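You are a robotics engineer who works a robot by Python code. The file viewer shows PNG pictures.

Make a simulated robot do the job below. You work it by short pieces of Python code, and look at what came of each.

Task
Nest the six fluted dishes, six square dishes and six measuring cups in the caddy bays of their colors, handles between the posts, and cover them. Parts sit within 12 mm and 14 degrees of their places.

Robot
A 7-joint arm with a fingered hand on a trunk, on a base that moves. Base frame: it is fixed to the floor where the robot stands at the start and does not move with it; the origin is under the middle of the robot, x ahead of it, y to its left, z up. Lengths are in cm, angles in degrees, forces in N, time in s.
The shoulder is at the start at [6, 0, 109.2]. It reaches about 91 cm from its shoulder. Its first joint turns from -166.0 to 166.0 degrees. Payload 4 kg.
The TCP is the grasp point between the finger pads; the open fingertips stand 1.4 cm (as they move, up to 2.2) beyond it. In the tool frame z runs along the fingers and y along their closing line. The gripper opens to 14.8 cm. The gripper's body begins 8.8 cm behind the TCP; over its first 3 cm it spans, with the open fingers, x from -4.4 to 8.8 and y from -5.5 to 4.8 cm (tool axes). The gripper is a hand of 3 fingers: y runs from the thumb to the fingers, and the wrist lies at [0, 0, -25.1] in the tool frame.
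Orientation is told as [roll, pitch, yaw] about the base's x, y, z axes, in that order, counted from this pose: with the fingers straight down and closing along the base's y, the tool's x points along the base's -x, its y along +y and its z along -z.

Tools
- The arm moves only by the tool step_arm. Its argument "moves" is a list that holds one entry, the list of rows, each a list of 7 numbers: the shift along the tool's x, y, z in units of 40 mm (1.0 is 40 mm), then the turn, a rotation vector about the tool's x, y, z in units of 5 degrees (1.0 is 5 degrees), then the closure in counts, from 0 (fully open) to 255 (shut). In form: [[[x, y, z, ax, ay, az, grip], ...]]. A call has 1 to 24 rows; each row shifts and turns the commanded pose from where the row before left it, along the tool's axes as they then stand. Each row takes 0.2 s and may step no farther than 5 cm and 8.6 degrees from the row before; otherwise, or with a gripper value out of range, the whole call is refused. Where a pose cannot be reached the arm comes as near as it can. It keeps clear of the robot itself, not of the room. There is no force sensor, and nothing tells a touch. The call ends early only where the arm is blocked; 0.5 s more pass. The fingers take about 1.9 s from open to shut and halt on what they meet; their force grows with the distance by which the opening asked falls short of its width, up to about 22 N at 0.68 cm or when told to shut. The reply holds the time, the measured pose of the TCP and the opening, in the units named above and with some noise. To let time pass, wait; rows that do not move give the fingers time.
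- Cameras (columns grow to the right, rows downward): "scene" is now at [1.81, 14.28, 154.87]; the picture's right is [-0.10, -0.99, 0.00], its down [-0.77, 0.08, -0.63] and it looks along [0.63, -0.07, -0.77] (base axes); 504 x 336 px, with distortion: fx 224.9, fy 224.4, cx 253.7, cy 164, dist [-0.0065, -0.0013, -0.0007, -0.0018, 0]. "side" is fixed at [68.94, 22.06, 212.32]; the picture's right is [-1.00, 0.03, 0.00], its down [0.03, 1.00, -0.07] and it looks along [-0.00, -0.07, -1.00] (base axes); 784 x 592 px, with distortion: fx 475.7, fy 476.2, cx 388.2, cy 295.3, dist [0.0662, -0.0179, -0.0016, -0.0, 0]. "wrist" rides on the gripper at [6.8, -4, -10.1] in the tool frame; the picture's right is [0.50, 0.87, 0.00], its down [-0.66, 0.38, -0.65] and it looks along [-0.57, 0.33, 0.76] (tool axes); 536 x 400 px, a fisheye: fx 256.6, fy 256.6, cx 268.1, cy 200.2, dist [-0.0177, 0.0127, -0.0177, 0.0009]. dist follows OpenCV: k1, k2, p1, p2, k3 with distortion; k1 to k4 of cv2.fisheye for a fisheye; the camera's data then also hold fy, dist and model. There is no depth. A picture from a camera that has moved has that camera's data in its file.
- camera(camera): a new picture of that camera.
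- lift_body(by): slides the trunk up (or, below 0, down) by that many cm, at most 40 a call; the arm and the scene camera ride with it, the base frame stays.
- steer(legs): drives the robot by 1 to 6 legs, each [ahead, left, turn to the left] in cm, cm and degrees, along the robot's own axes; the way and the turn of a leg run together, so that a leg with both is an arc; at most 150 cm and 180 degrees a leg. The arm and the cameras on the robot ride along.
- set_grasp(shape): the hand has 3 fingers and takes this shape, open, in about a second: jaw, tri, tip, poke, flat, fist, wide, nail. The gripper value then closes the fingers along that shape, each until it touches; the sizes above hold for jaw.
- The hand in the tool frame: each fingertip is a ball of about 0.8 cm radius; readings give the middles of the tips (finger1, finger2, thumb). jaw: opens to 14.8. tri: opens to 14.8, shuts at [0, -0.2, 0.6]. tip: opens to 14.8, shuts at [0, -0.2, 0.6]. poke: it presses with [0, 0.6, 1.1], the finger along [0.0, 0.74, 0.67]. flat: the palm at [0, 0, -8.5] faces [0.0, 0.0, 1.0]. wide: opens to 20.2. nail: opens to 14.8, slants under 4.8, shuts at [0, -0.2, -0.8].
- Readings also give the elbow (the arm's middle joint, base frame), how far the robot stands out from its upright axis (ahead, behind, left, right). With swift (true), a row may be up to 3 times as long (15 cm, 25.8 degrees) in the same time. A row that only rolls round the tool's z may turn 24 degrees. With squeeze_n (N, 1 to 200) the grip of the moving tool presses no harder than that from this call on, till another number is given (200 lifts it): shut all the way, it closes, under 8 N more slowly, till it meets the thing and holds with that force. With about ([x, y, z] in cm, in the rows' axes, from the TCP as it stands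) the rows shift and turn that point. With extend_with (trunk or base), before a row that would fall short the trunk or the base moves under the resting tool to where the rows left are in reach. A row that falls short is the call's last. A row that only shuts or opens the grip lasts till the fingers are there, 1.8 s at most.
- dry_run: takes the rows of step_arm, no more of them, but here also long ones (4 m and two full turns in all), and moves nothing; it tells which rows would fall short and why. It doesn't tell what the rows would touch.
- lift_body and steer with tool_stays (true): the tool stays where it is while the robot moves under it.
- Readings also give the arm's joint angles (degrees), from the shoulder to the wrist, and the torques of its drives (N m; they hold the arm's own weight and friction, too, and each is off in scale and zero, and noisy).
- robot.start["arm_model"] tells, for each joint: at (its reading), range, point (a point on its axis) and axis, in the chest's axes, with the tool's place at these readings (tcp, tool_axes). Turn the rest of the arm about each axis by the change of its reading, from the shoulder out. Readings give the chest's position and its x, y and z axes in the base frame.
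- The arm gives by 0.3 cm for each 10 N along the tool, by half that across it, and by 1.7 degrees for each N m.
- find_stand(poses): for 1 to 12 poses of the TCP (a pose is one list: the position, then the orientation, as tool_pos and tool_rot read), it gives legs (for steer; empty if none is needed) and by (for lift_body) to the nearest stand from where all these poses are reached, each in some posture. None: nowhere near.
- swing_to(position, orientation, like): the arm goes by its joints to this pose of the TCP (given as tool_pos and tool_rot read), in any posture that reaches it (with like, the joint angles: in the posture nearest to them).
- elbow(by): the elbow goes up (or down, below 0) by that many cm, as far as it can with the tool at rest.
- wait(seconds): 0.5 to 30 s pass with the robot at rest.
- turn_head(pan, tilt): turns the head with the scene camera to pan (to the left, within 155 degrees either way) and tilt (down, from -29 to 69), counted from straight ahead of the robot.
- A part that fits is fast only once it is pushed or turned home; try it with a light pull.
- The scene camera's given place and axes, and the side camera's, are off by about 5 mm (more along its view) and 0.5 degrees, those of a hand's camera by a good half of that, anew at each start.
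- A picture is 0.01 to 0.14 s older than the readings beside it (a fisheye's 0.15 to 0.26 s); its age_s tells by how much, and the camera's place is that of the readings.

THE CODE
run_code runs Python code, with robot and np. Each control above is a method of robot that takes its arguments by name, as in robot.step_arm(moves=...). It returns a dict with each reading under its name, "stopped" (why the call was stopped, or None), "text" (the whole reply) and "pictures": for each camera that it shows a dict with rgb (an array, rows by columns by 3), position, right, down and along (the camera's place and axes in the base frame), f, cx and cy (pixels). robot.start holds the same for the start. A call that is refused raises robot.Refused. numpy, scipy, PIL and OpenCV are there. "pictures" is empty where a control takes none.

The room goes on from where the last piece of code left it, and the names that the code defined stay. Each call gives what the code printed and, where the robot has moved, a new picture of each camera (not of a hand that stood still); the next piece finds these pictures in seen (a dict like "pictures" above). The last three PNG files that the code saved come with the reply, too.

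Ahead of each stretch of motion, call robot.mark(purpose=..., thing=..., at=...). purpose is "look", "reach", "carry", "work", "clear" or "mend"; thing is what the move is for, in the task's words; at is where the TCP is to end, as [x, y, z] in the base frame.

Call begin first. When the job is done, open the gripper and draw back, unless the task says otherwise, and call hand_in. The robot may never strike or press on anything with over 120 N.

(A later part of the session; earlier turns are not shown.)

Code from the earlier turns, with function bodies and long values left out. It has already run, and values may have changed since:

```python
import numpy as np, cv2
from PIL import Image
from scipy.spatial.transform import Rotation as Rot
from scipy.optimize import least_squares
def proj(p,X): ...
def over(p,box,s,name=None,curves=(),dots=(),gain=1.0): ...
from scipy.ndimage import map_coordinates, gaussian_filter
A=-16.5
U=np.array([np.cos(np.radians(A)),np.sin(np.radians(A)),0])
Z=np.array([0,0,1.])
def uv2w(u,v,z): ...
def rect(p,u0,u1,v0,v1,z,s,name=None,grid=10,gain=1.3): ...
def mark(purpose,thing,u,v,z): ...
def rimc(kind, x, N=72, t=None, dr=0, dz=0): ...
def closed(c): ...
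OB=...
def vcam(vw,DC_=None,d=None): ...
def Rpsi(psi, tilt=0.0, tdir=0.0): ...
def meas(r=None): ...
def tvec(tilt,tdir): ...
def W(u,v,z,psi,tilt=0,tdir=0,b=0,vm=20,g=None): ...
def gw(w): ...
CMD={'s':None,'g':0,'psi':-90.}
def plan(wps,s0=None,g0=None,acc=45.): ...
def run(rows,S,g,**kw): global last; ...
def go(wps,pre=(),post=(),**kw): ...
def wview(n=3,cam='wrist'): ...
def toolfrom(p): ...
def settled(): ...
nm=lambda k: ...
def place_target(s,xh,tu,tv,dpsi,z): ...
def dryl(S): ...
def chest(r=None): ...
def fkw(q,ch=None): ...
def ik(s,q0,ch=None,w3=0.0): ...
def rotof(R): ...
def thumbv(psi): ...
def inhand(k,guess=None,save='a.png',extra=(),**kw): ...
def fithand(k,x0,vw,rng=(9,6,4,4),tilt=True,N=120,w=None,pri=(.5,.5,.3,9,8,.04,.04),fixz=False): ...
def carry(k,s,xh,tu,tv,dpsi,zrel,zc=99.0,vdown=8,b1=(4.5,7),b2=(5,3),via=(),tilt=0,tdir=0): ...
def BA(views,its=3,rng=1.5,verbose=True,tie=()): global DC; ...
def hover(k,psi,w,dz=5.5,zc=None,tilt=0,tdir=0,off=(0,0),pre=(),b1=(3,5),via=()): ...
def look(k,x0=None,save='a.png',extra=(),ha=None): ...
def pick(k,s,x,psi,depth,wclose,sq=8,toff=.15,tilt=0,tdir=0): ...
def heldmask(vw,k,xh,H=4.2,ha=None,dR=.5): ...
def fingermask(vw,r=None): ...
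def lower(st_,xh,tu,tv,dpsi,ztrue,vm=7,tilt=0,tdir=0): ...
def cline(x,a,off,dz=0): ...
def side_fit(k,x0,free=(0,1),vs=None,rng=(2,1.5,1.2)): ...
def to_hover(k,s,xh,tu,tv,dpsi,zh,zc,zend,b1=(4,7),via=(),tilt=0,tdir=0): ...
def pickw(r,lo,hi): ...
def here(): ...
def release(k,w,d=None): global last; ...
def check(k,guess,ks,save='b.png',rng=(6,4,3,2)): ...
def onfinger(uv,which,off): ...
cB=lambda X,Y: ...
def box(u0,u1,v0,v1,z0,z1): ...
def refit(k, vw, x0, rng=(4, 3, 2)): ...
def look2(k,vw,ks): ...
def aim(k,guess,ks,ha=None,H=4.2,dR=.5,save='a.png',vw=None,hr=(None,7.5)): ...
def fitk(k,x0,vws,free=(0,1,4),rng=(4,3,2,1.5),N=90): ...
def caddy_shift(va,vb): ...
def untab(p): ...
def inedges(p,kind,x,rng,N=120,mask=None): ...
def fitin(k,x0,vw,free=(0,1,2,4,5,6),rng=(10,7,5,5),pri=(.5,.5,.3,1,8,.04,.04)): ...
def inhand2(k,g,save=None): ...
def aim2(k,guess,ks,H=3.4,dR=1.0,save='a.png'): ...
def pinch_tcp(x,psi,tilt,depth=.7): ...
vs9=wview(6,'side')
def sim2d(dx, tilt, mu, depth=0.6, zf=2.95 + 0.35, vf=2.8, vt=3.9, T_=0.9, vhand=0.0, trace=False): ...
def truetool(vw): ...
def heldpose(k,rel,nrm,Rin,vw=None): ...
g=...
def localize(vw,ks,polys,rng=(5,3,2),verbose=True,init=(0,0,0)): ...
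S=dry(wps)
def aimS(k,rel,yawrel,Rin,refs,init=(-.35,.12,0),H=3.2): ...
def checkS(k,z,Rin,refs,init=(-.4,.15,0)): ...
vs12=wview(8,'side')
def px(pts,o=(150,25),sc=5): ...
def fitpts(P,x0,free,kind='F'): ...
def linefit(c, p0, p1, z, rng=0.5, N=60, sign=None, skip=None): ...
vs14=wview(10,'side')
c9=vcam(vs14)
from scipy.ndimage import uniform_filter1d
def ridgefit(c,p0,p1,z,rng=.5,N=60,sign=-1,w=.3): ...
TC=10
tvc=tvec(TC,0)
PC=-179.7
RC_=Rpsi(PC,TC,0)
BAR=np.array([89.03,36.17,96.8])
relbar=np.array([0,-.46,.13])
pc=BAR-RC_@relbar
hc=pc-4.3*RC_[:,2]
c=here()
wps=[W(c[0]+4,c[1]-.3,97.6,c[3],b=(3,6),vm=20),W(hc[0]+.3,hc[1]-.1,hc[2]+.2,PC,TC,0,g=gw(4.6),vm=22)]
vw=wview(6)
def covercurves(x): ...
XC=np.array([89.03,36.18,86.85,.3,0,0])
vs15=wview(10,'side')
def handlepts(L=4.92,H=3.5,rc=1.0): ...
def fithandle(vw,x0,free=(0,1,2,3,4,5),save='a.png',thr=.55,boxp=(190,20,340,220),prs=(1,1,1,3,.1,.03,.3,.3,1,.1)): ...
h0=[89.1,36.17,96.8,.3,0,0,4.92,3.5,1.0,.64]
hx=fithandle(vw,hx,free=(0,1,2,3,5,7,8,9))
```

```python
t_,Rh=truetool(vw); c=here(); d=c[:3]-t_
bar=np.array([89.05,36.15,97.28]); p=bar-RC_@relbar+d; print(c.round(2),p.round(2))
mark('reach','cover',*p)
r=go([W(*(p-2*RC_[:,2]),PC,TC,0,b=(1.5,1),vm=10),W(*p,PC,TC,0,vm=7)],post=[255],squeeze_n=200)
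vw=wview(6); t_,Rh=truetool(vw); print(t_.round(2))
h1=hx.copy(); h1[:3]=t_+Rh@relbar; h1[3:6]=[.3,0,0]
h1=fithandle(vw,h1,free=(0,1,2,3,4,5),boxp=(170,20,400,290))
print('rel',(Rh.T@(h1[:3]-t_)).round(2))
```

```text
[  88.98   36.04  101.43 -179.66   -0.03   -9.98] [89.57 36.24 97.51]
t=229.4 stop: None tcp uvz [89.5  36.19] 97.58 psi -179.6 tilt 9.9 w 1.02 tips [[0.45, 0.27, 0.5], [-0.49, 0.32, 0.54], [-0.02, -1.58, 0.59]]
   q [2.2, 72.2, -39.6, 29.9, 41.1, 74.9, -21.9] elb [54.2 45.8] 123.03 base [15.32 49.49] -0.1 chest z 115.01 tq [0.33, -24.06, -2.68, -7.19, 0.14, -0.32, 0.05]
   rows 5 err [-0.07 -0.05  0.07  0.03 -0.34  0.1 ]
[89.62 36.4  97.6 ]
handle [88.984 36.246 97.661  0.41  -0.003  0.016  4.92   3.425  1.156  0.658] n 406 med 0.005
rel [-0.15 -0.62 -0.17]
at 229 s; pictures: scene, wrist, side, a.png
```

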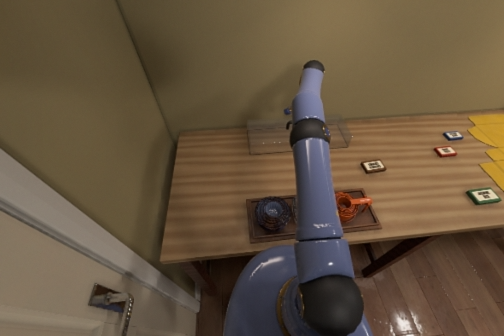

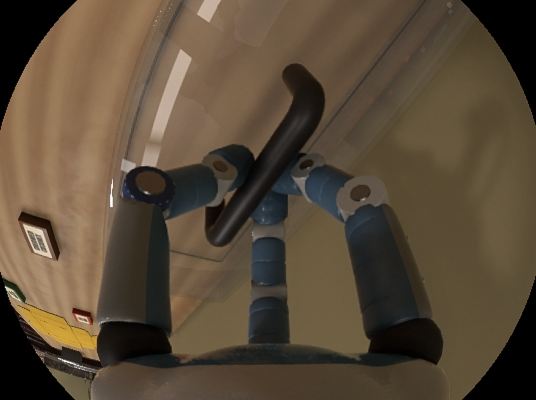

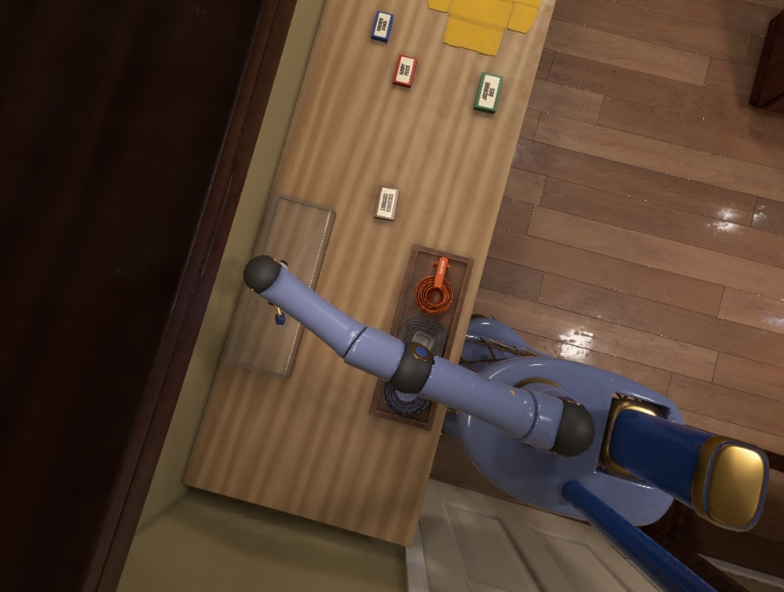

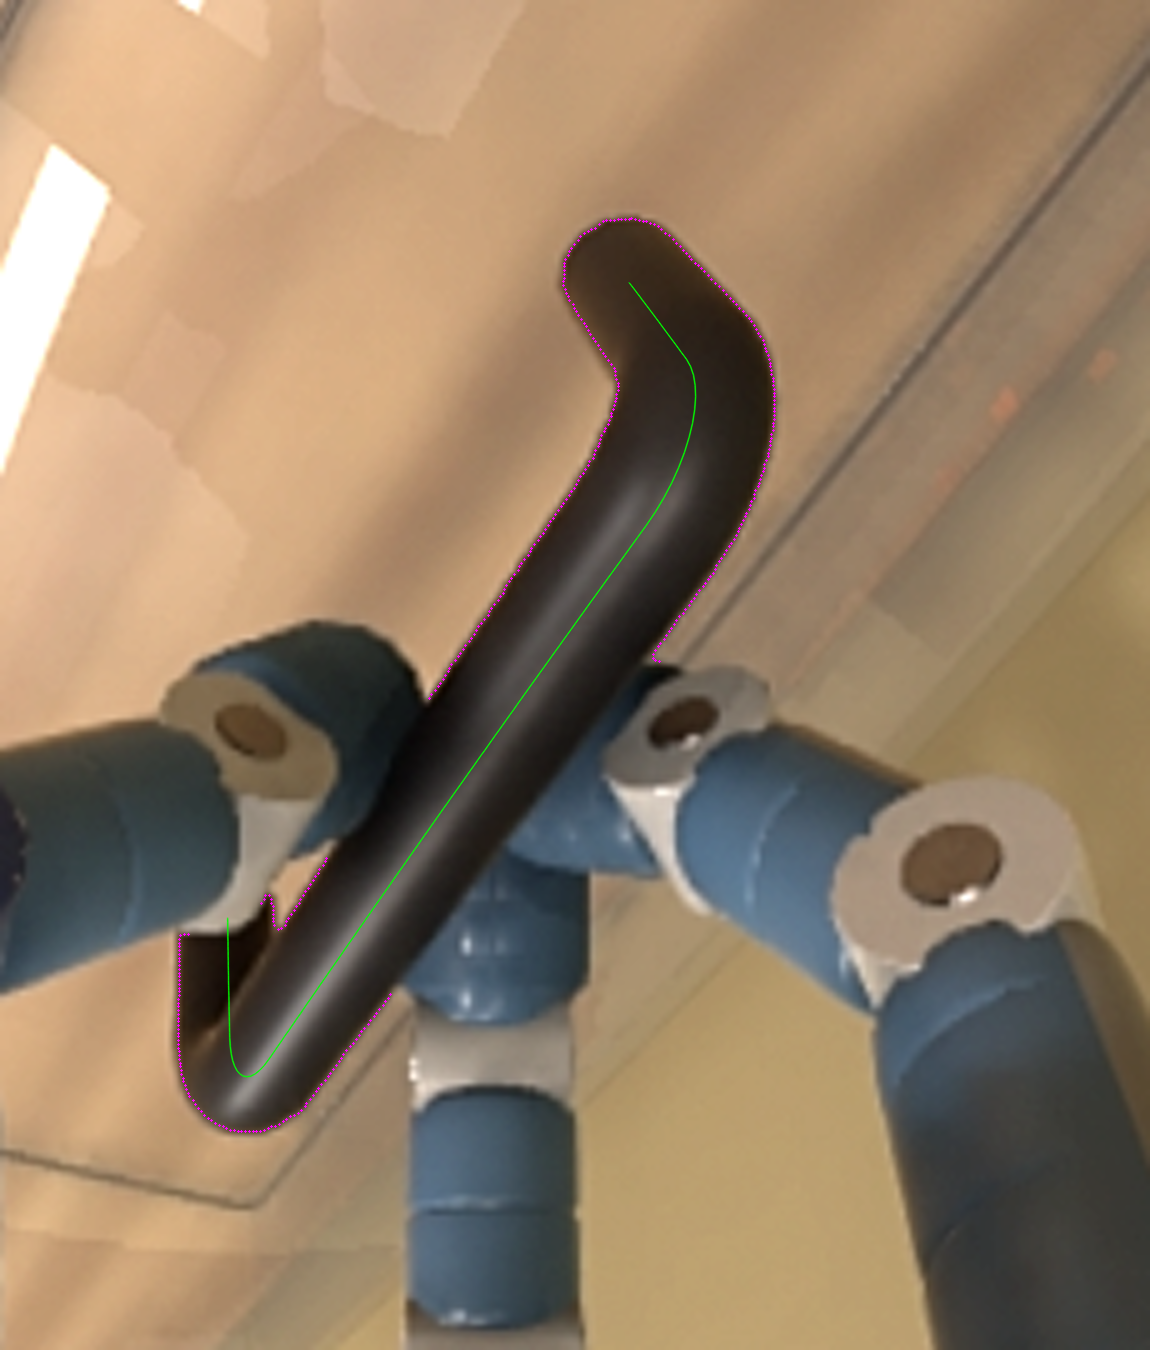

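```python
relh=Rh.T@(h1[:3]-t_)
mark('carry','cover',51.6,39.5,98)
c=CMD['s'].copy()
go([W(c[0]-.1,c[1],c[2]+1.3,PC,TC,0,b=(.8,1),vm=4),W(c[0]-1.5,c[1]+.1,c[2]+3.2,PC,TC,0,vm=6)])
def hang(save='a.png'):
    global relh
    vw=wview(6); t_,Rh=truetool(vw); h=h1.copy(); h[:3]=t_+Rh@relh
    h=fithandle(vw,h,free=(0,1,2,3,4,5),boxp=(170,20,400,290),save=None); relh=Rh.T@(h[:3]-t_); print('tcp',t_.round(2),'rel',relh.round(2))
    return vw,h
vw,h1=hang()
def footpose(h,Hh=9.95):
    R=Rot.from_euler('z',h[3],degrees=True).as_matrix()@Rot.from_rotvec([h[5],-h[4],0]).as_matrix(); return np.r_[h[:3]-R@[0,0,Hh],h[3:6]]
over(vcam(vw),(0,0,536,400),2.4,'a.png',covercurves(footpose(h1)),gain=1.5)
vs16=wview(10,'side'); rect(untab(vcam(vs16)),75,101,9,63,93,22,'b.png',grid=0,gain=1.7)
vsc=wview(8,'scene'); over(vcam(vsc),(230,100,370,175),9,'c.png',[],gain=1.7)
```

```text
t=230.7 stop: None tcp uvz [87.86 36.2 ] 100.91 psi -179.5 tilt 10.1 w 1.02 tips [[0.45, 0.27, 0.5], [-0.49, 0.32, 0.54], [-0.02, -1.58, 0.59]]
   q [-1.7, 66.0, -43.6, 39.6, 43.5, 74.5, -25.8] elb [53.2 47.9] 126.41 base [15.32 49.49] -0.1 chest z 115.02 tq [0.45, -22.86, -3.39, -6.75, 0.06, -0.29, 0.06]
   rows 4 err [-0.22 -0.14  0.2   0.22 -0.11 -0.1 ]
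handle [ 87.467  36.376 101.11    0.667   0.012   0.027   4.92    3.425   1.156   0.658] n 399 med 0.005
tcp [ 88.11  36.53 101.04] rel [-0.15 -0.62 -0.18]
at 231 s; pictures: scene, wrist, side, a.png, b.png, c.png
```

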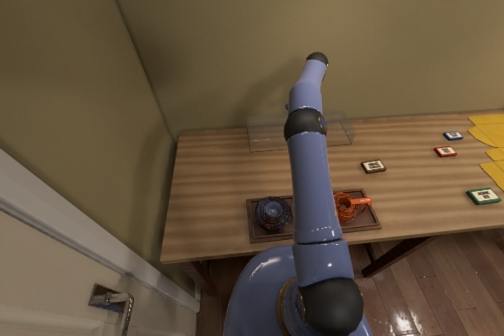

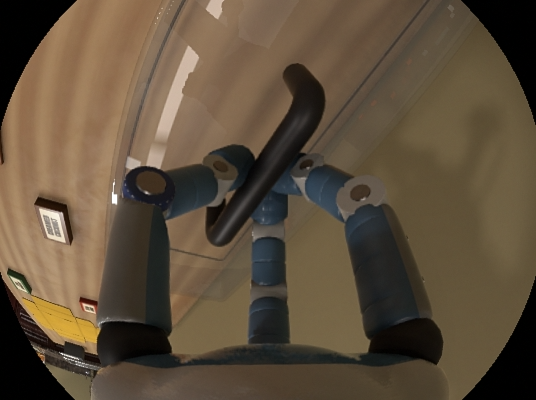

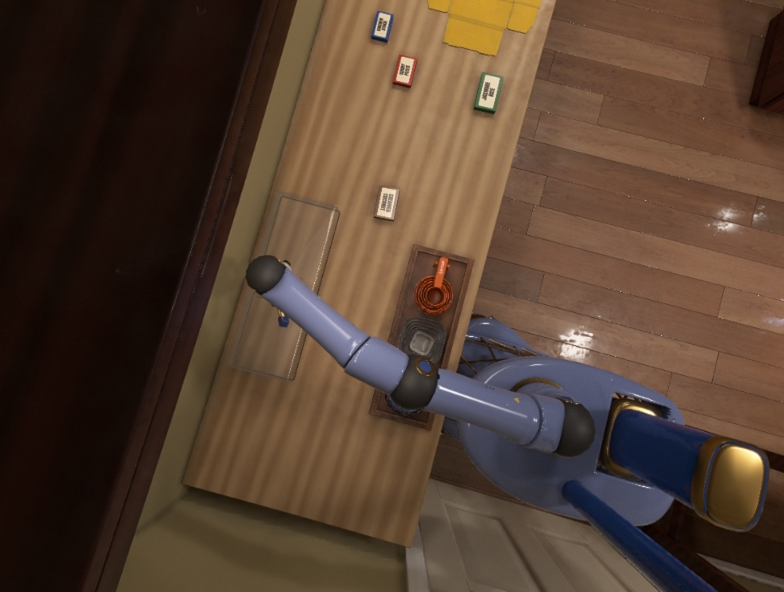

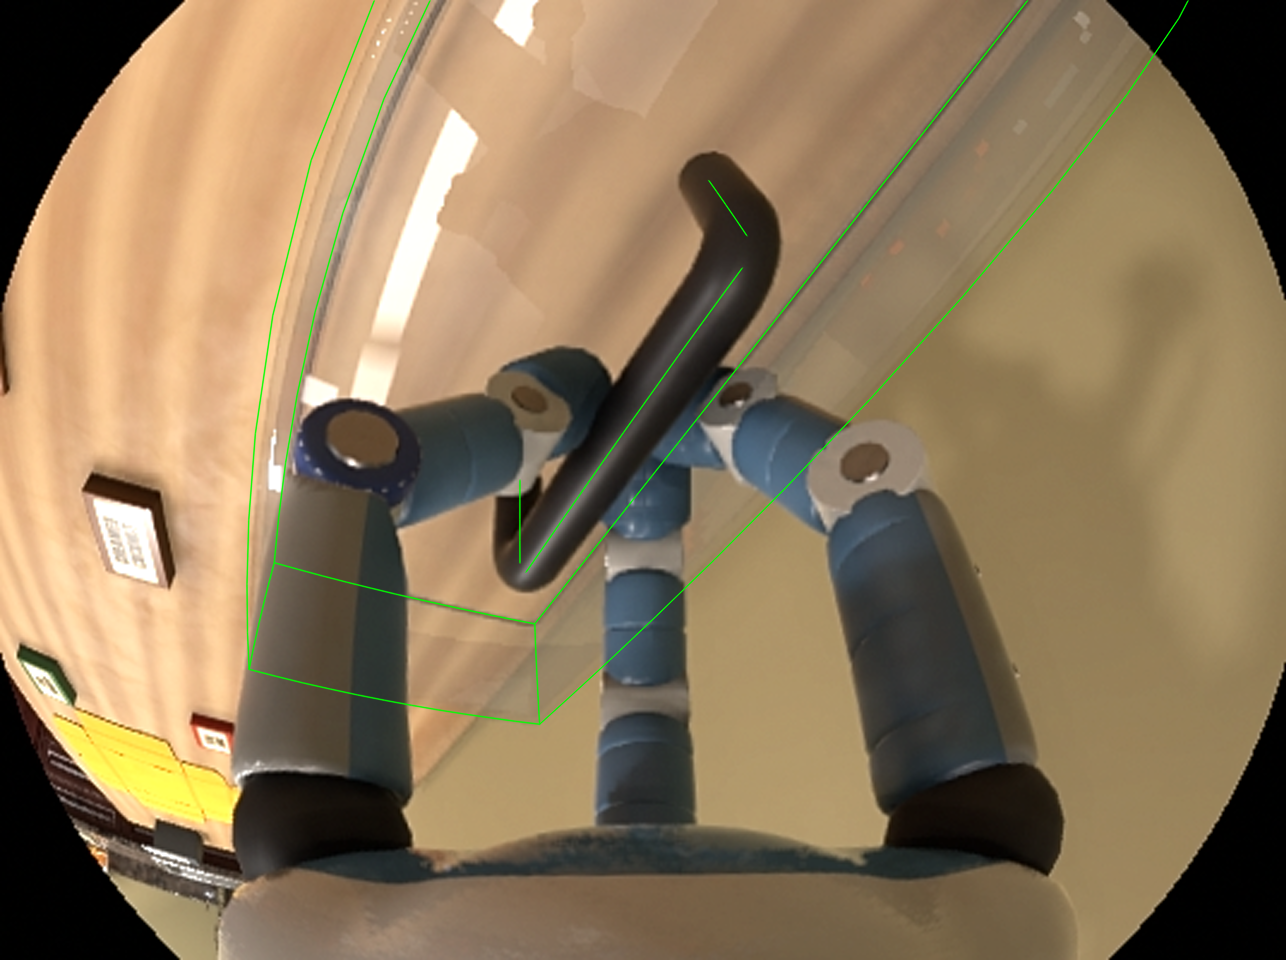

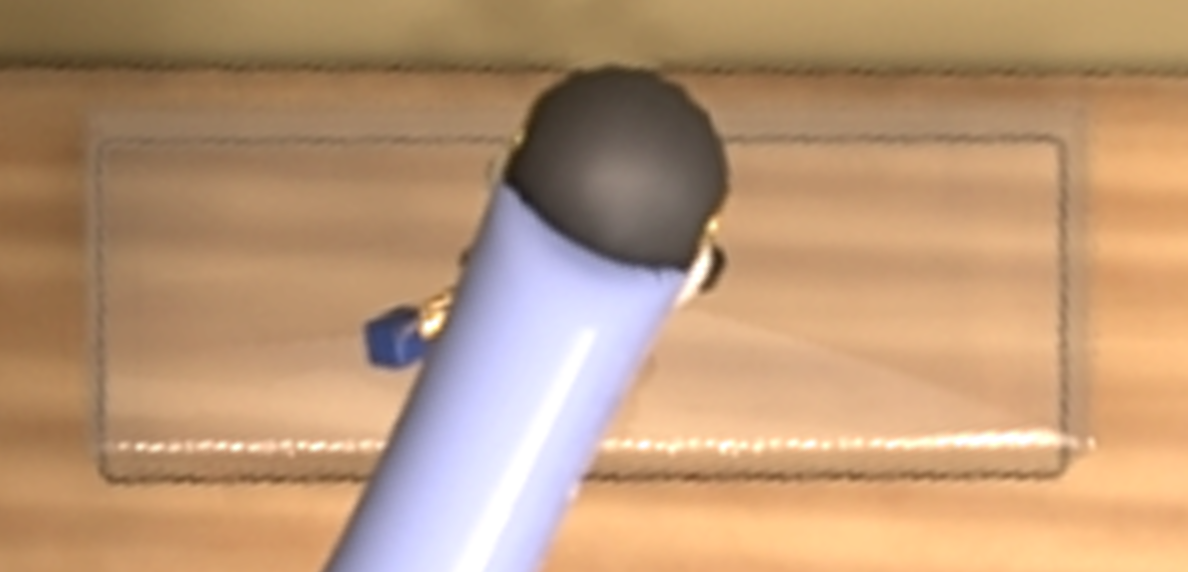

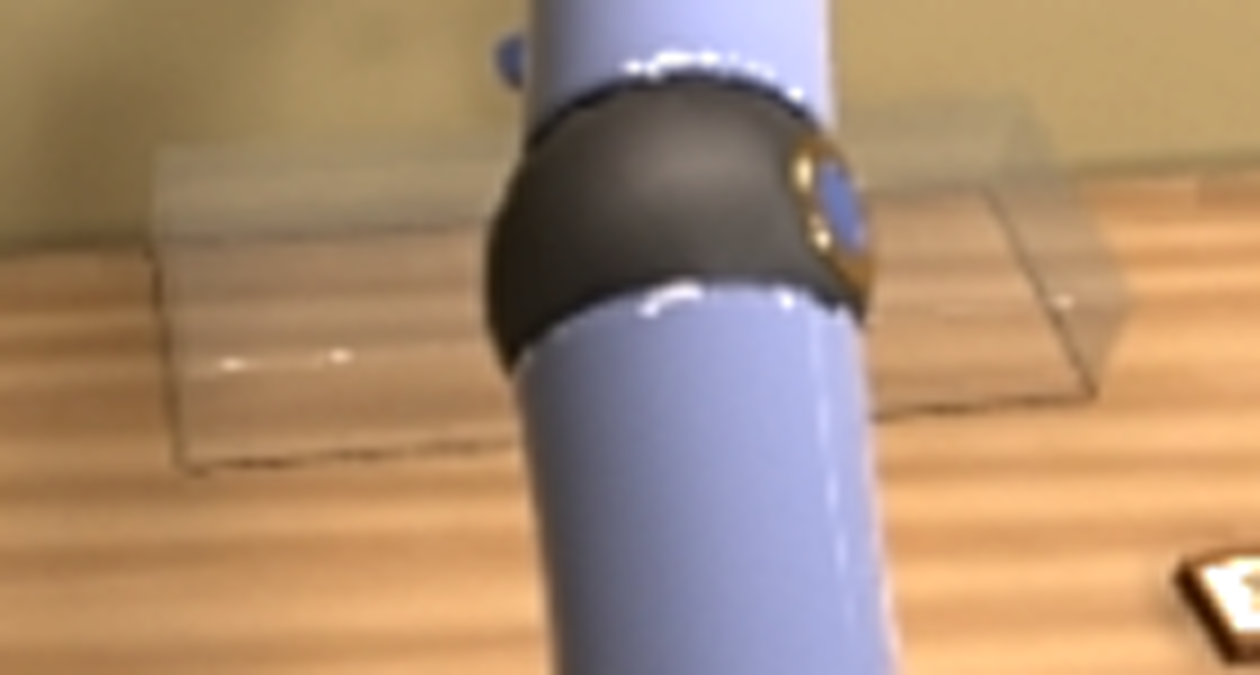

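```python
def Rx6(x): return Rot.from_euler('z',x[3],degrees=True).as_matrix()@Rot.from_rotvec([x[5],-x[4],0]).as_matrix()
def footpts(x,a=7.805,b=22.345,n=(60,22)):
    E=[(np.c_[np.full(n[0],s*a),np.linspace(-b+.8,b-.8,n[0])],[0,1]) for s in (-1,1)]+[(np.c_[np.linspace(-a+.8,a-.8,n[1]),np.full(n[1],s*b)],[1,0]) for s in (-1,1)]
    P=np.concatenate([e[0] for e in E]); D=np.concatenate([np.tile(e[1],(len(e[0]),1)) for e in E]); R=Rx6(x)
    return np.c_[P,np.zeros(len(P))]@R.T+x[:3],np.c_[D,np.zeros(len(P))]@R.T
def footedges(c,x,rng,w,thr):
    P,D=footpts(x); uv=proj(c,P); d=proj(c,P+.05*D)-uv; d/=np.linalg.norm(d,axis=1)[:,None]; n=np.c_[d[:,1],-d[:,0]]
    if '_lg' not in c: c['_lg']=np.log(c['rgbf'].mean(2)+10)
    k=int(round(w/.1)); s=np.arange(-rng-k*.1,rng+k*.1+.01,.1); pr=0
    for a in np.linspace(-2,2,5):
        Qp=uv[:,None]+a*d[:,None]+n[:,None]*s[None,:,None]; pr=pr+map_coordinates(c['_lg'],[Qp[...,1],Qp[...,0]],order=3,mode='nearest')/5
    l=pr[:,:-2*k]-pr[:,k:-k]; r=pr[:,2*k:]-pr[:,k:-k]; sc=np.minimum(l,r)+.25*np.maximum(l,r)*(np.minimum(l,r)>0); j=sc.argmax(1); ii=np.arange(len(P))
    H_,W_=c['_lg'].shape; ok=(np.minimum(l,r)[ii,j]>thr)&(j>0)&(j<sc.shape[1]-1)&(uv>3).all(1)&(uv[:,0]<W_-4)&(uv[:,1]<H_-4)
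    return ok,uv+n*s[k:-k][j][:,None],n
def footfit(views,x0,rngs=(1,.6,.4),free=range(6),save=None):
    x=np.array(x0,float); free=list(free); par={0:(2.5,1.3,.04,.2),1:(2.5,1.3,.04,.5),2:(7,3,.05,1.2)}; cams=[(vcam(v),v['cam']) for v in views]
    for rg in rngs:
        E=[(c,)+footedges(c,x,max(par[i][0]*rg,1.),par[i][1],par[i][2])+(par[i][3],) for c,i in cams]
        def f(y,sep=False):
            xx=x.copy(); xx[free]=y; P,_=footpts(xx); r=[(np.sum((proj(c,P)-e)*n,1)/sg)[ok] for c,ok,e,n,sg in E]
            return r if sep else np.r_[np.concatenate(r),((xx-x0)/np.array([1,1,1,3,.05,.05]))[free]]
        s_=least_squares(f,x[free],loss='cauchy',x_scale=np.array([1,1,1,3,.05,.05])[free]); x[free]=s_.x
    print('foot',x.round(3),[(len(r),round(float(np.median(np.abs(r))),2)) for r in f(s_.x,True) if len(r)])
    return x,E
print('check on table'); _=footfit([vs14],XC)
x0=footpose(h1); x0[2]-=.5
for V in ([vs16],[vs16,vsc],[vs16,vw],[vs16,vsc,vw],[vw]): xf,E=footfit(V,x0)
```

```text
check on table
foot [89.025 36.195 86.947  0.28  -0.005 -0.002] [(164, 0.39)]
foot [87.519 36.434 90.685  0.346  0.007  0.008] [(137, 0.48)]
foot [87.547 36.425 90.547  0.37   0.008  0.01 ] [(137, 0.48), (109, 0.25)]
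foot [87.526 36.435 90.659  0.348  0.009  0.007] [(137, 0.46), (28, 1.54)]
foot [87.548 36.435 90.551  0.339  0.01   0.007] [(137, 0.45), (108, 0.4), (30, 1.41)]
foot [87.875 36.539 90.714  0.125  0.025  0.011] [(75, 0.05)]
at 231 s; pictures: none, as the robot has not moved
```

```python
mark('carry','cover',51.85,39.25,98)
wps=[W(79,37.1,105.3,PC-.1,TC,0,b=(6,7),vm=15),W(51.85,39.25,105.3,PC-.15,TC,0,vm=17)]
rows,S,g=plan(wps,acc=25.); print(len(rows),robot.dry_run(moves=[rows[:24]])['text'].split('\n')[0])
run(rows,S,g)
vw,h1=hang()
vs17=wview(10,'side'); vsc=wview(8,'scene')
x0=footpose(h1); x0[:3]+=[-.3,-.1,-.4]; x0[3:]=[.2,.01,.01]
over(vcam(vw),(0,0,536,400),2.4,'a.png',[],gain=1.5)
rect(untab(vcam(vs17)),39,63,13,66,95,22,'b.png',grid=0,gain=1.7)
over(vcam(vsc),(235,160,395,250),8,'c.png',[],gain=1.7)
```

```text
Traceback (most recent call last):
  File "code136", line 2, in <module>
    mark('carry','cover',51.85,39.25,98)
    ~~~~^^^^^^^^^^^^^^^^^^^^^^^^^^^^^^^^
  File "code9", line 16, in mark
    def mark(purpose,thing,u,v,z): robot.mark(purpose=purpose,thing=thing,at=[round(float(a),1) for a in uv2w(u,v,z)])
                                                                                                         ~~~~^^^^^^^
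  File "code6", line 4, in uv2w
    def uv2w(u,v,z): return np.asarray(u)[...,None]*U+np.asarray(v)[...,None]*V+np.asarray(z)[...,None]*Z
                                                      ~~~~~~~~~~~~~~~~~~~~~~~^~
TypeError: unsupported operand type(s) for *: 'float' and 'dict'
at 231 s; pictures: none, as the robot has not moved
```

```python
print(U,Z,A if 'A' in globals() else None)
V=np.cross(Z,U); print(V,uv2w(51.,39.,98.))
import dis,types
used=set()
for n_,f_ in list(globals().items()):
    if isinstance(f_,types.FunctionType) and f_.__globals__ is globals():
        st=[f_.__code__]
        while st:
            co=st.pop(); st+=[k_ for k_ in co.co_consts if isinstance(k_,types.CodeType)]
            used|={i.argval for i in dis.get_instructions(co) if i.opname=='LOAD_GLOBAL'}
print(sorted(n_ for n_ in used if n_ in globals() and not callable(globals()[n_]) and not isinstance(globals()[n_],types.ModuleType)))
print(settled().round(2),meas()[0].round(2),CMD)
```

```text
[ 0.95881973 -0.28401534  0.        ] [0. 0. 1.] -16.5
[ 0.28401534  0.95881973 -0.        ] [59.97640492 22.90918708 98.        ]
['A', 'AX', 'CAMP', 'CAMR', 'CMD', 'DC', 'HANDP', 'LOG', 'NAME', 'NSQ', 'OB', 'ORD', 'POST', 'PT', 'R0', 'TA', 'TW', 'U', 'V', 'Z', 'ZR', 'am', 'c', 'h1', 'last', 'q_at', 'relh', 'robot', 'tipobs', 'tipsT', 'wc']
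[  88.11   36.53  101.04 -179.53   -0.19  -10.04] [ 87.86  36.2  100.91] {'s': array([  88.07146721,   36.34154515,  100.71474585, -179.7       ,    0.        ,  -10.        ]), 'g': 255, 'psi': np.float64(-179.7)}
at 231 s; pictures: none, as the robot has not moved
```

```python
mark('carry','cover',51.85,39.25,98)
wps=[W(79,37.1,105.3,PC-.1,TC,0,b=(6,7),vm=15),W(51.85,39.25,105.3,PC-.15,TC,0,vm=17)]
rows,S,g=plan(wps,acc=25.); tx=robot.dry_run(moves=[rows[:24]])['text'].split('\n')[0]; print(len(rows),tx); assert 'every row' in tx
run(rows,S,g)
vw,h1=hang()
vs17=wview(10,'side'); vsc=wview(8,'scene')
x0=footpose(h1); x0[:3]+=[-.3,-.1,-.4]; x0[3:]=[.2,.01,.01]
over(vcam(vw),(0,0,536,400),2.4,'a.png',[],gain=1.5)
rect(untab(vcam(vs17)),39,63,13,66,95,22,'b.png',grid=0,gain=1.7)
over(vcam(vsc),(235,160,395,250),8,'c.png',[],gain=1.7)
```

```text
15 every row is in reach
t=234.8 stop: None tcp uvz [51.65 39.27] 105.14 psi 179.9 tilt 9.9 w 1.02 tips [[0.56, 0.19, 0.41], [-0.53, 0.15, 0.39], [-0.06, -1.46, 0.4]]
   q [-45.5, -8.7, -62.5, 135.5, -7.8, 39.1, -11.8] elb [21.1 44.5] 148.47 base [15.32 49.49] -0.1 chest z 114.98 tq [-0.01, -1.78, 1.36, -7.07, 0.05, -0.44, -0.01]
   rows 15 err [-0.2   0.02 -0.16 -0.23 -0.22  0.1 ]
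handle [ 51.011  39.254 105.531   0.263  -0.024   0.041   4.92    3.425   1.156   0.658] n 417 med 0.007
tcp [ 51.73  39.42 105.23] rel [-0.17 -0.65 -0.42]
at 235 s; pictures: scene, wrist, side, a.png, b.png, c.png
```

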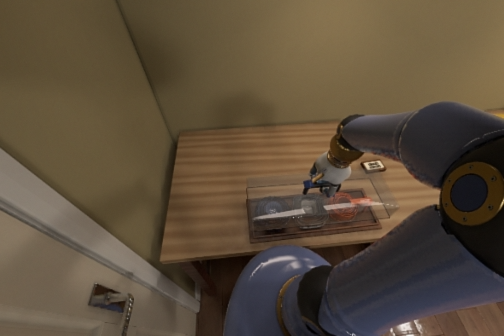

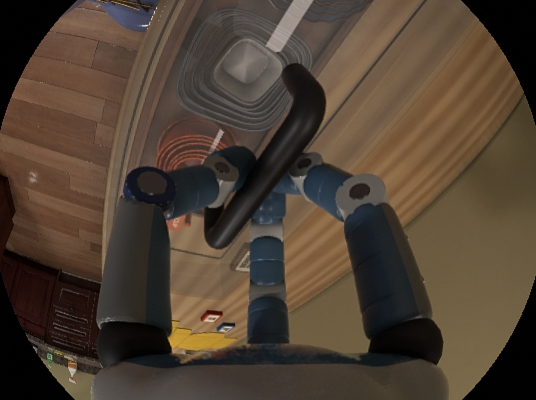

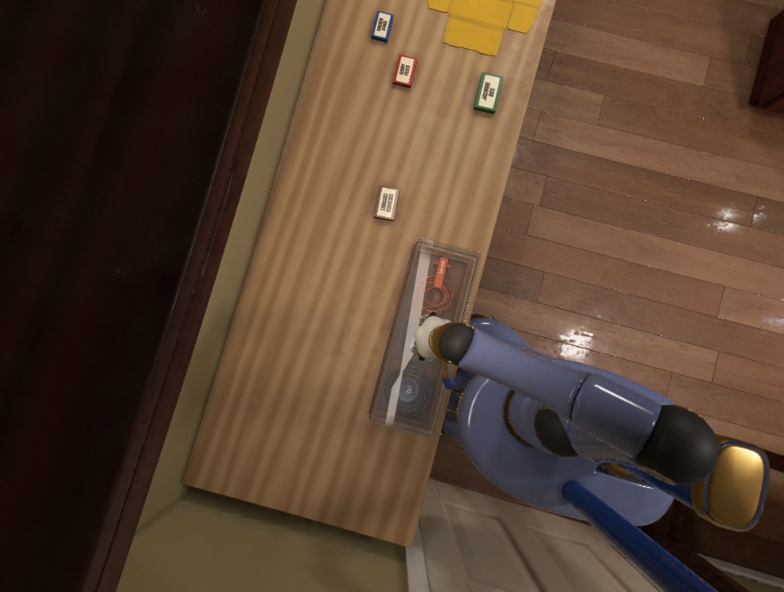

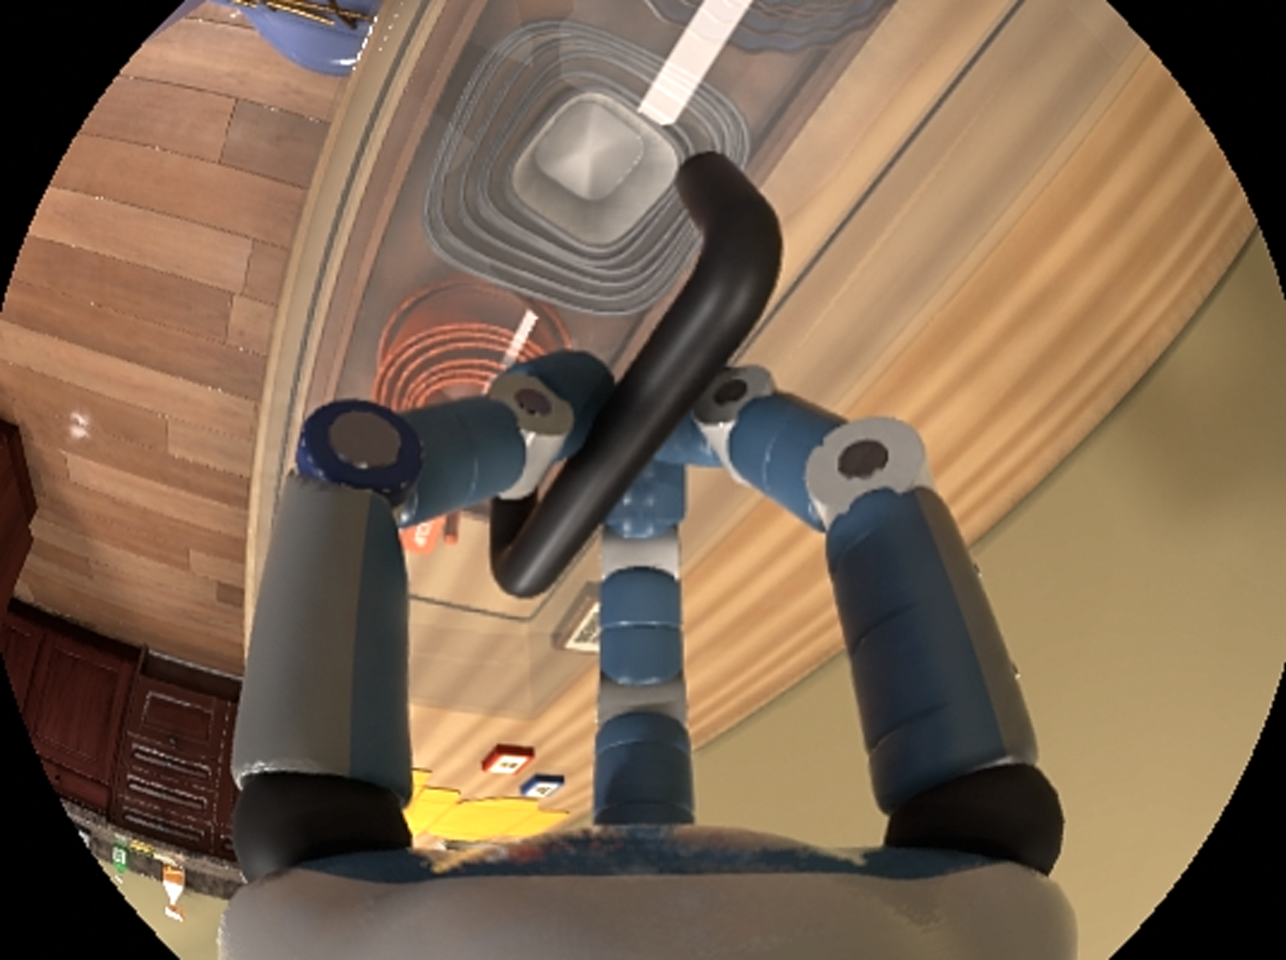

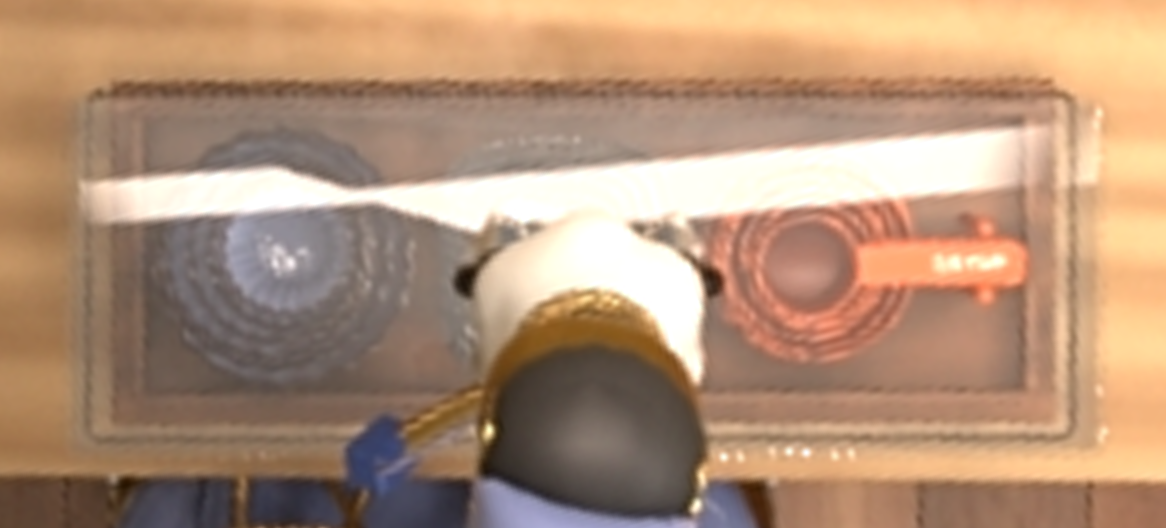

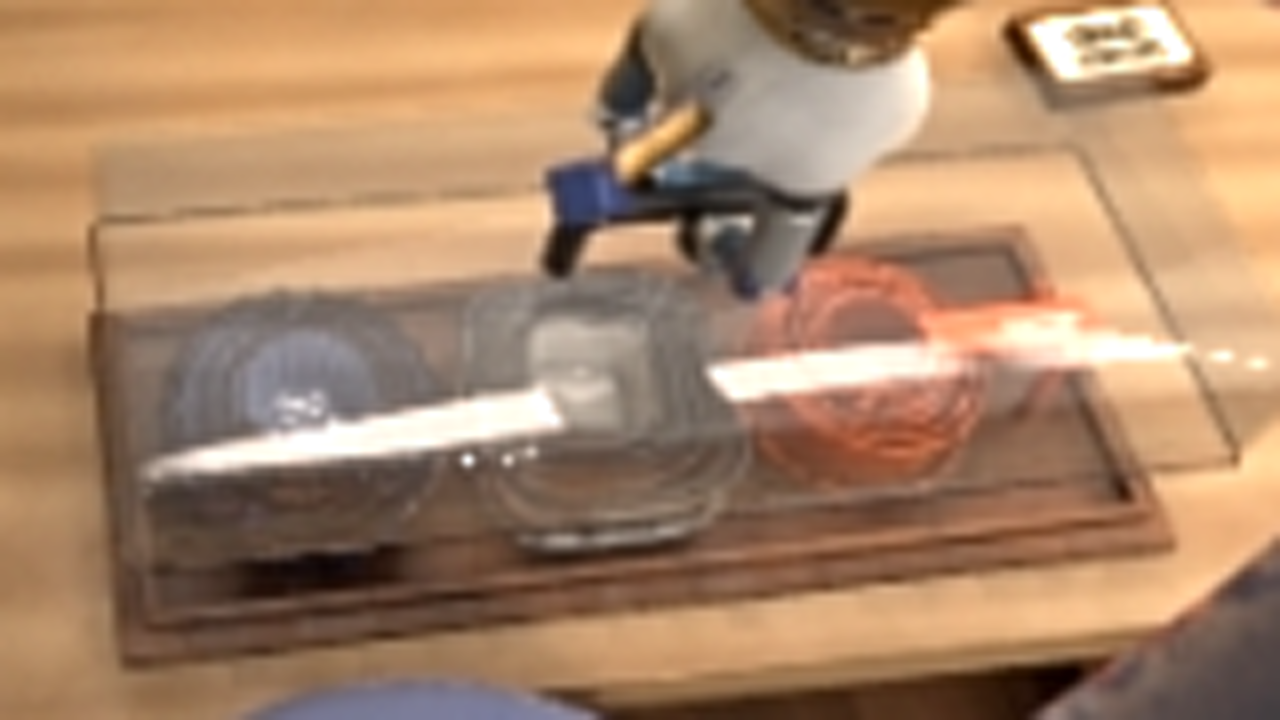

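```python
x0=np.array([50.75,39.55,95.1,.1,0,.015])
for vv in ([vs17],[vs17,vsc],[vs17,vsc,vw],[vw]): xf,_=footfit(vv,x0)
xf,_=footfit([vs17,vsc],x0)
print('handle foot',footpose(h1).round(3))
# caddy, from the last uncovered overhead picture
for nm_,p0,p1,sg in [('near',(42.75,18),(42.75,42),1),('far',(59.35,18),(59.35,38),-1),('right',(44,16.6),(58,16.6),-1),('left',(44,62.2),(58,62.2),1)]:
    print(nm_,[[np.round(a,2).tolist() for a in linefit(vcam(vs),p0,p1,87.65,sign=sg)] for vs in (vs9,vs15,vs16)])
fc=lambda x:covercurves(x)[0]
o1=over(vcam(vs17),(360,230,490,445),6,None,[fc(xf)],gain=1.7); Image.fromarray(o1).save('b.png')
over(vcam(vsc),(235,160,395,250),8,'c.png',[fc(xf),(box(42.74,59.37,16.62,62.22,87.65,87.65)[0],(255,255,0))],gain=1.7)
```

```text
foot [50.973 39.311 95.528 -0.316 -0.039  0.07 ] [(139, 0.53)]
foot [50.908 39.512 95.26  -0.047 -0.003  0.023] [(137, 0.5), (127, 0.4)]
foot [50.917 39.486 95.292 -0.065  0.004  0.029] [(137, 0.53), (128, 0.39), (61, 0.53)]
foot [51.029 37.458 94.573 -0.556 -0.004  0.061] [(93, 0.24)]
foot [50.908 39.512 95.26  -0.047 -0.003  0.023] [(137, 0.5), (127, 0.4)]
handle foot [50.767 39.66  95.592  0.263 -0.024  0.041]
near [[[42.75, 30.0], 90.0, 0.02], [[42.76, 30.0], 90.05, 0.01], [[42.76, 30.0], 90.05, 0.01]]
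far [[[59.42, 28.0], 90.23, 0.01], [[59.42, 28.0], 90.24, 0.01], [[59.42, 28.0], 90.24, 0.02]]
right [[[51.0, 16.62], -0.03, 0.02], [[51.0, 16.63], -0.02, 0.02], [[51.0, 16.64], -0.04, 0.02]]
left [[[51.0, 62.23], 0.45, 0.02], [[51.0, 62.25], 0.53, 0.02], [[51.0, 62.25], 0.63, 0.02]]
at 235 s; pictures: b.png, c.png
```

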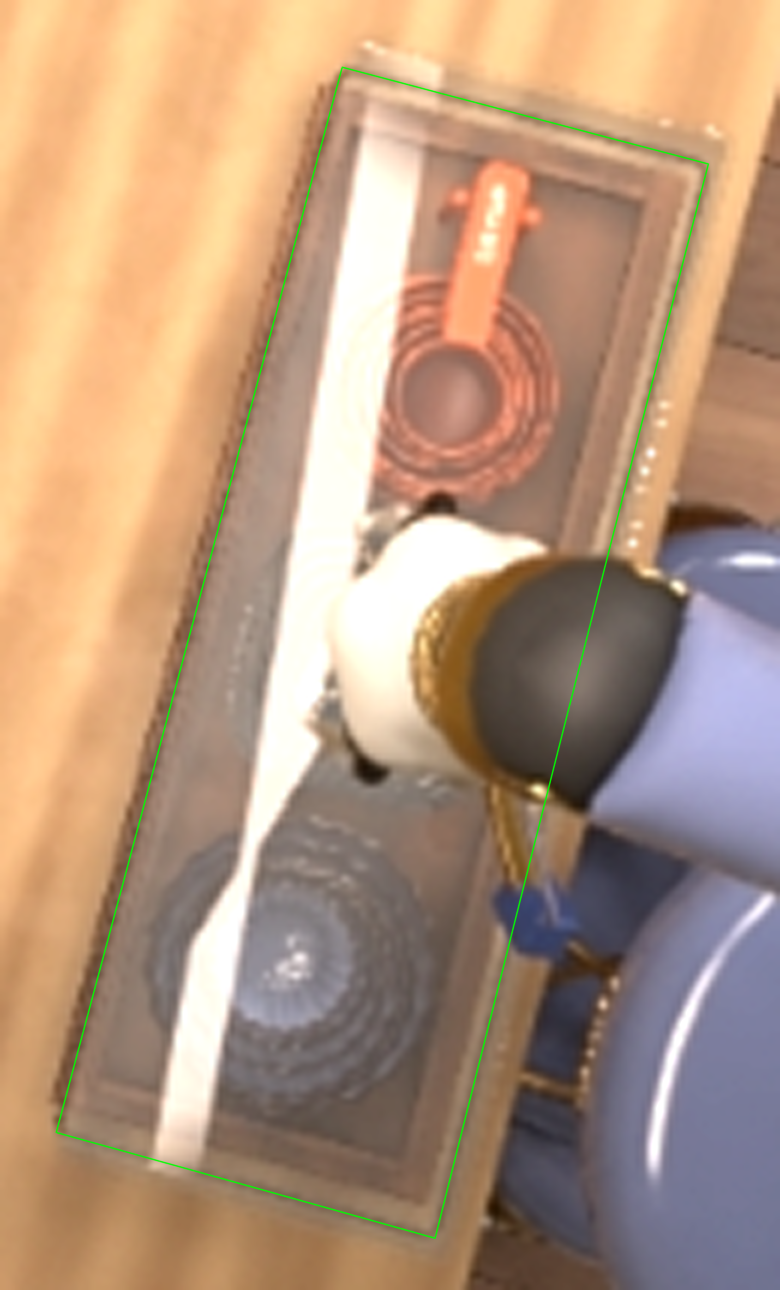

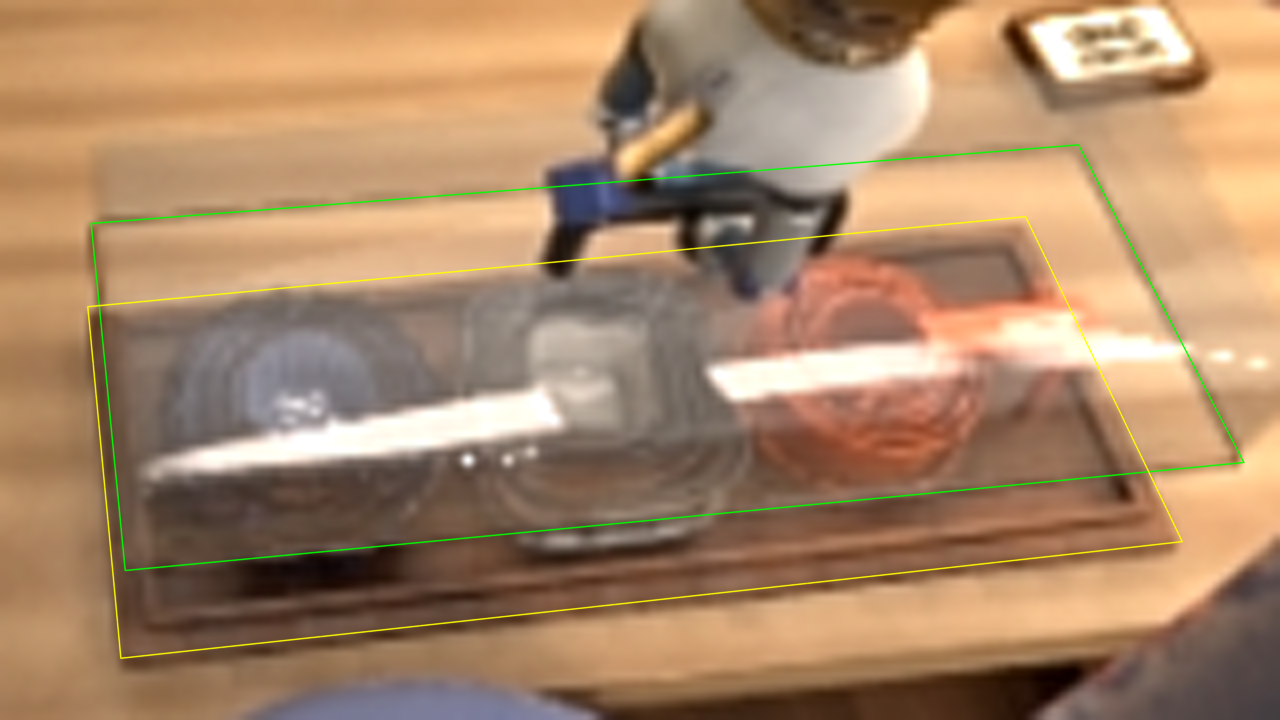

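```python
c=vcam(vs16)
xs6=fitin('S6',np.r_[OB['S6b'][:3],2.55,-10],vs16,free=(0,1,3,4),rng=(1.5,1,1))
xw6=fitin('S6',np.r_[OB['S6b'][0]+.3,OB['S6b'][1],92.6,2.55,-10],vw,free=(0,1,2,4),rng=(4,3,2))
xs1=fitin('S6',np.r_[68.0,18.53,89.91,2.55,11],vs12,free=(0,1,3,4),rng=(1.5,1,1))
over(c,(395,312,450,367),16,'a.png',[(closed(rimc('S',xs6)),(255,255,0)),(closed(rimc('S',np.r_[xs6[:3],2.9,-13.8])),(255,0,0))],dots=[np.array([51.05,40.58,92.3])],gain=2.2)
over(vcam(vw),(160,0,330,140),6,'b.png',[(closed(rimc('S',xw6)),(255,255,0))],gain=1.5)
```

```text
S6 inner fit [ 50.9   41.27  92.37   2.67 -11.46   0.     0.  ] n 120 med 0.15
S6 inner fit [50.81 41.23 93.36  2.55 -7.99  0.    0.  ] n 79 med 0.33
S6 inner fit [68.02 18.62 89.91  2.5  11.01  0.    0.  ] n 50 med 0.05
at 235 s; pictures: a.png, b.png
```

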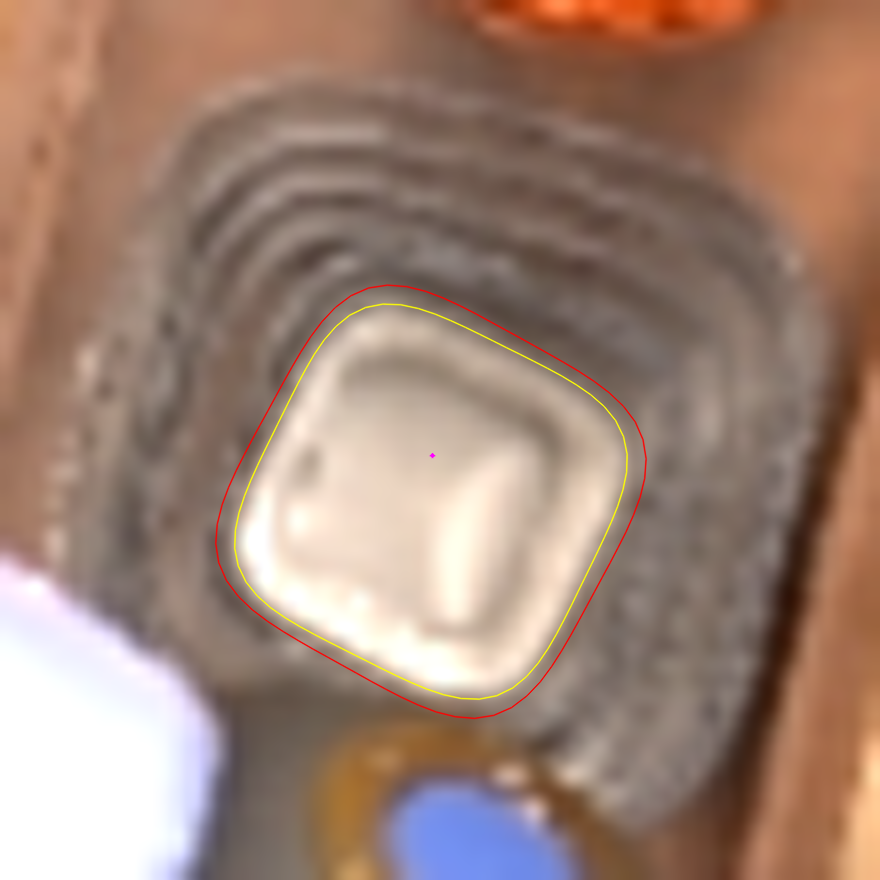

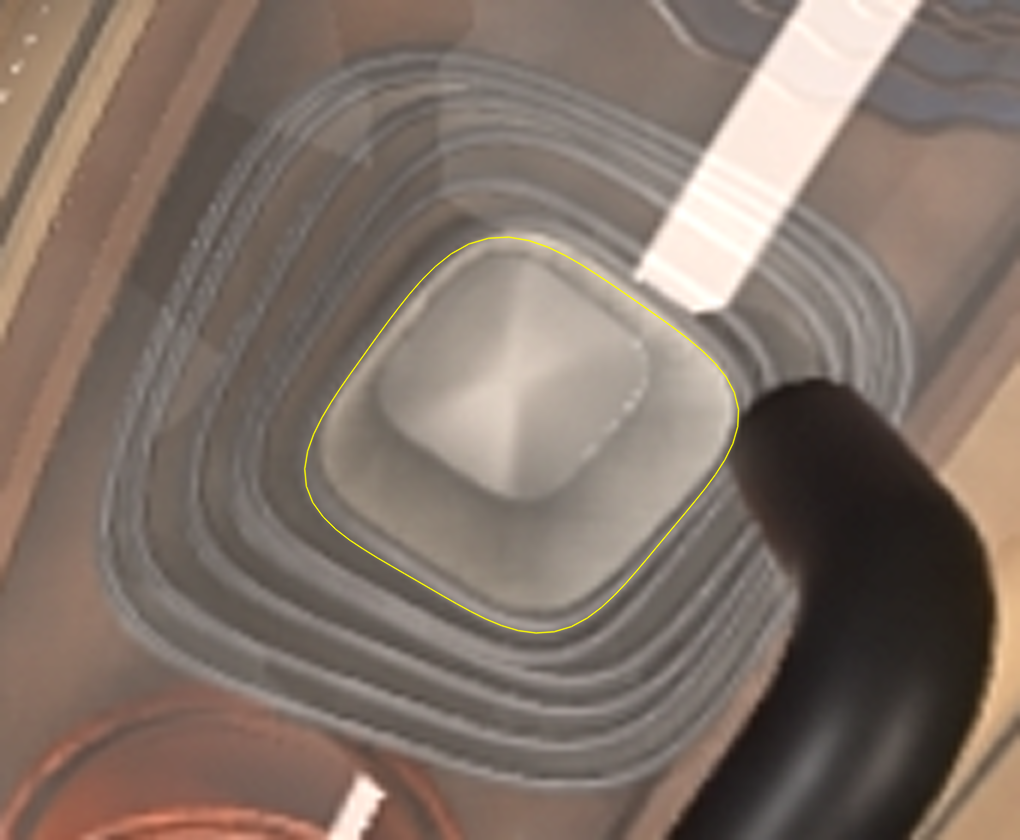

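```python
c=CMD['s'].copy(); mark('carry','cover',c[0]+.17,c[1],97.6)
wps=[W(c[0]+.17,c[1]-.03,103.8,c[3]+.2,TC,0,b=(1,1),vm=6),W(c[0]+.17,c[1]-.03,99.9,c[3]+.2,TC,0,vm=6)]
rows,S,g=plan(wps,acc=20.); tx=robot.dry_run(moves=[rows[:24]])['text'].split('\n')[0]; print(len(rows),tx); assert 'every row' in tx
run(rows,S,g)
vw,h1=hang()
vs18=wview(10,'side'); vsc=wview(10,'scene')
x0=np.array([51.08,39.5,89.9,.15,0,.025])
for vv in ([vs18],[vs18,vsc]): xf,_=footfit(vv,x0)
print('handle foot',footpose(h1).round(3))
over(vcam(vw),(0,0,536,400),2.4,'a.png',[],gain=1.5)
rect(untab(vcam(vs18)),39,63,13,66,89.9,22,'b.png',grid=0,gain=1.7)
over(vcam(vsc),(235,160,395,250),8,'c.png',[fc(xf)],gain=1.7)
```

```text
6 every row is in reach
t=236.3 stop: None tcp uvz [51.91 39.14] 99.75 psi -179.6 tilt 9.9 w 1.02 tips [[0.56, 0.19, 0.41], [-0.53, 0.15, 0.39], [-0.06, -1.46, 0.4]]
   q [-40.5, 9.1, -64.9, 139.4, 25.0, 29.8, -45.0] elb [28.6 51.2] 148.12 base [15.32 49.49] -0.1 chest z 114.98 tq [-0.34, -5.49, -1.15, -6.3, 0.06, -0.22, 0.05]
   rows 6 err [-0.11 -0.08 -0.15  0.06 -0.03  0.1 ]
handle [ 51.247  38.983 100.156   0.571  -0.017   0.039   4.92    3.425   1.156   0.658] n 418 med 0.01
tcp [51.95 39.15 99.84] rel [-0.16 -0.64 -0.44]
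foot [51.19  39.584 90.713  0.076 -0.005  0.049] [(99, 0.45)]
foot [51.182 39.644 89.591  0.068  0.035 -0.014] [(97, 0.47), (80, 0.42)]
handle foot [51.071 39.372 90.215  0.571 -0.017  0.039]
at 236 s; pictures: scene, wrist, side, a.png, b.png, c.png
```

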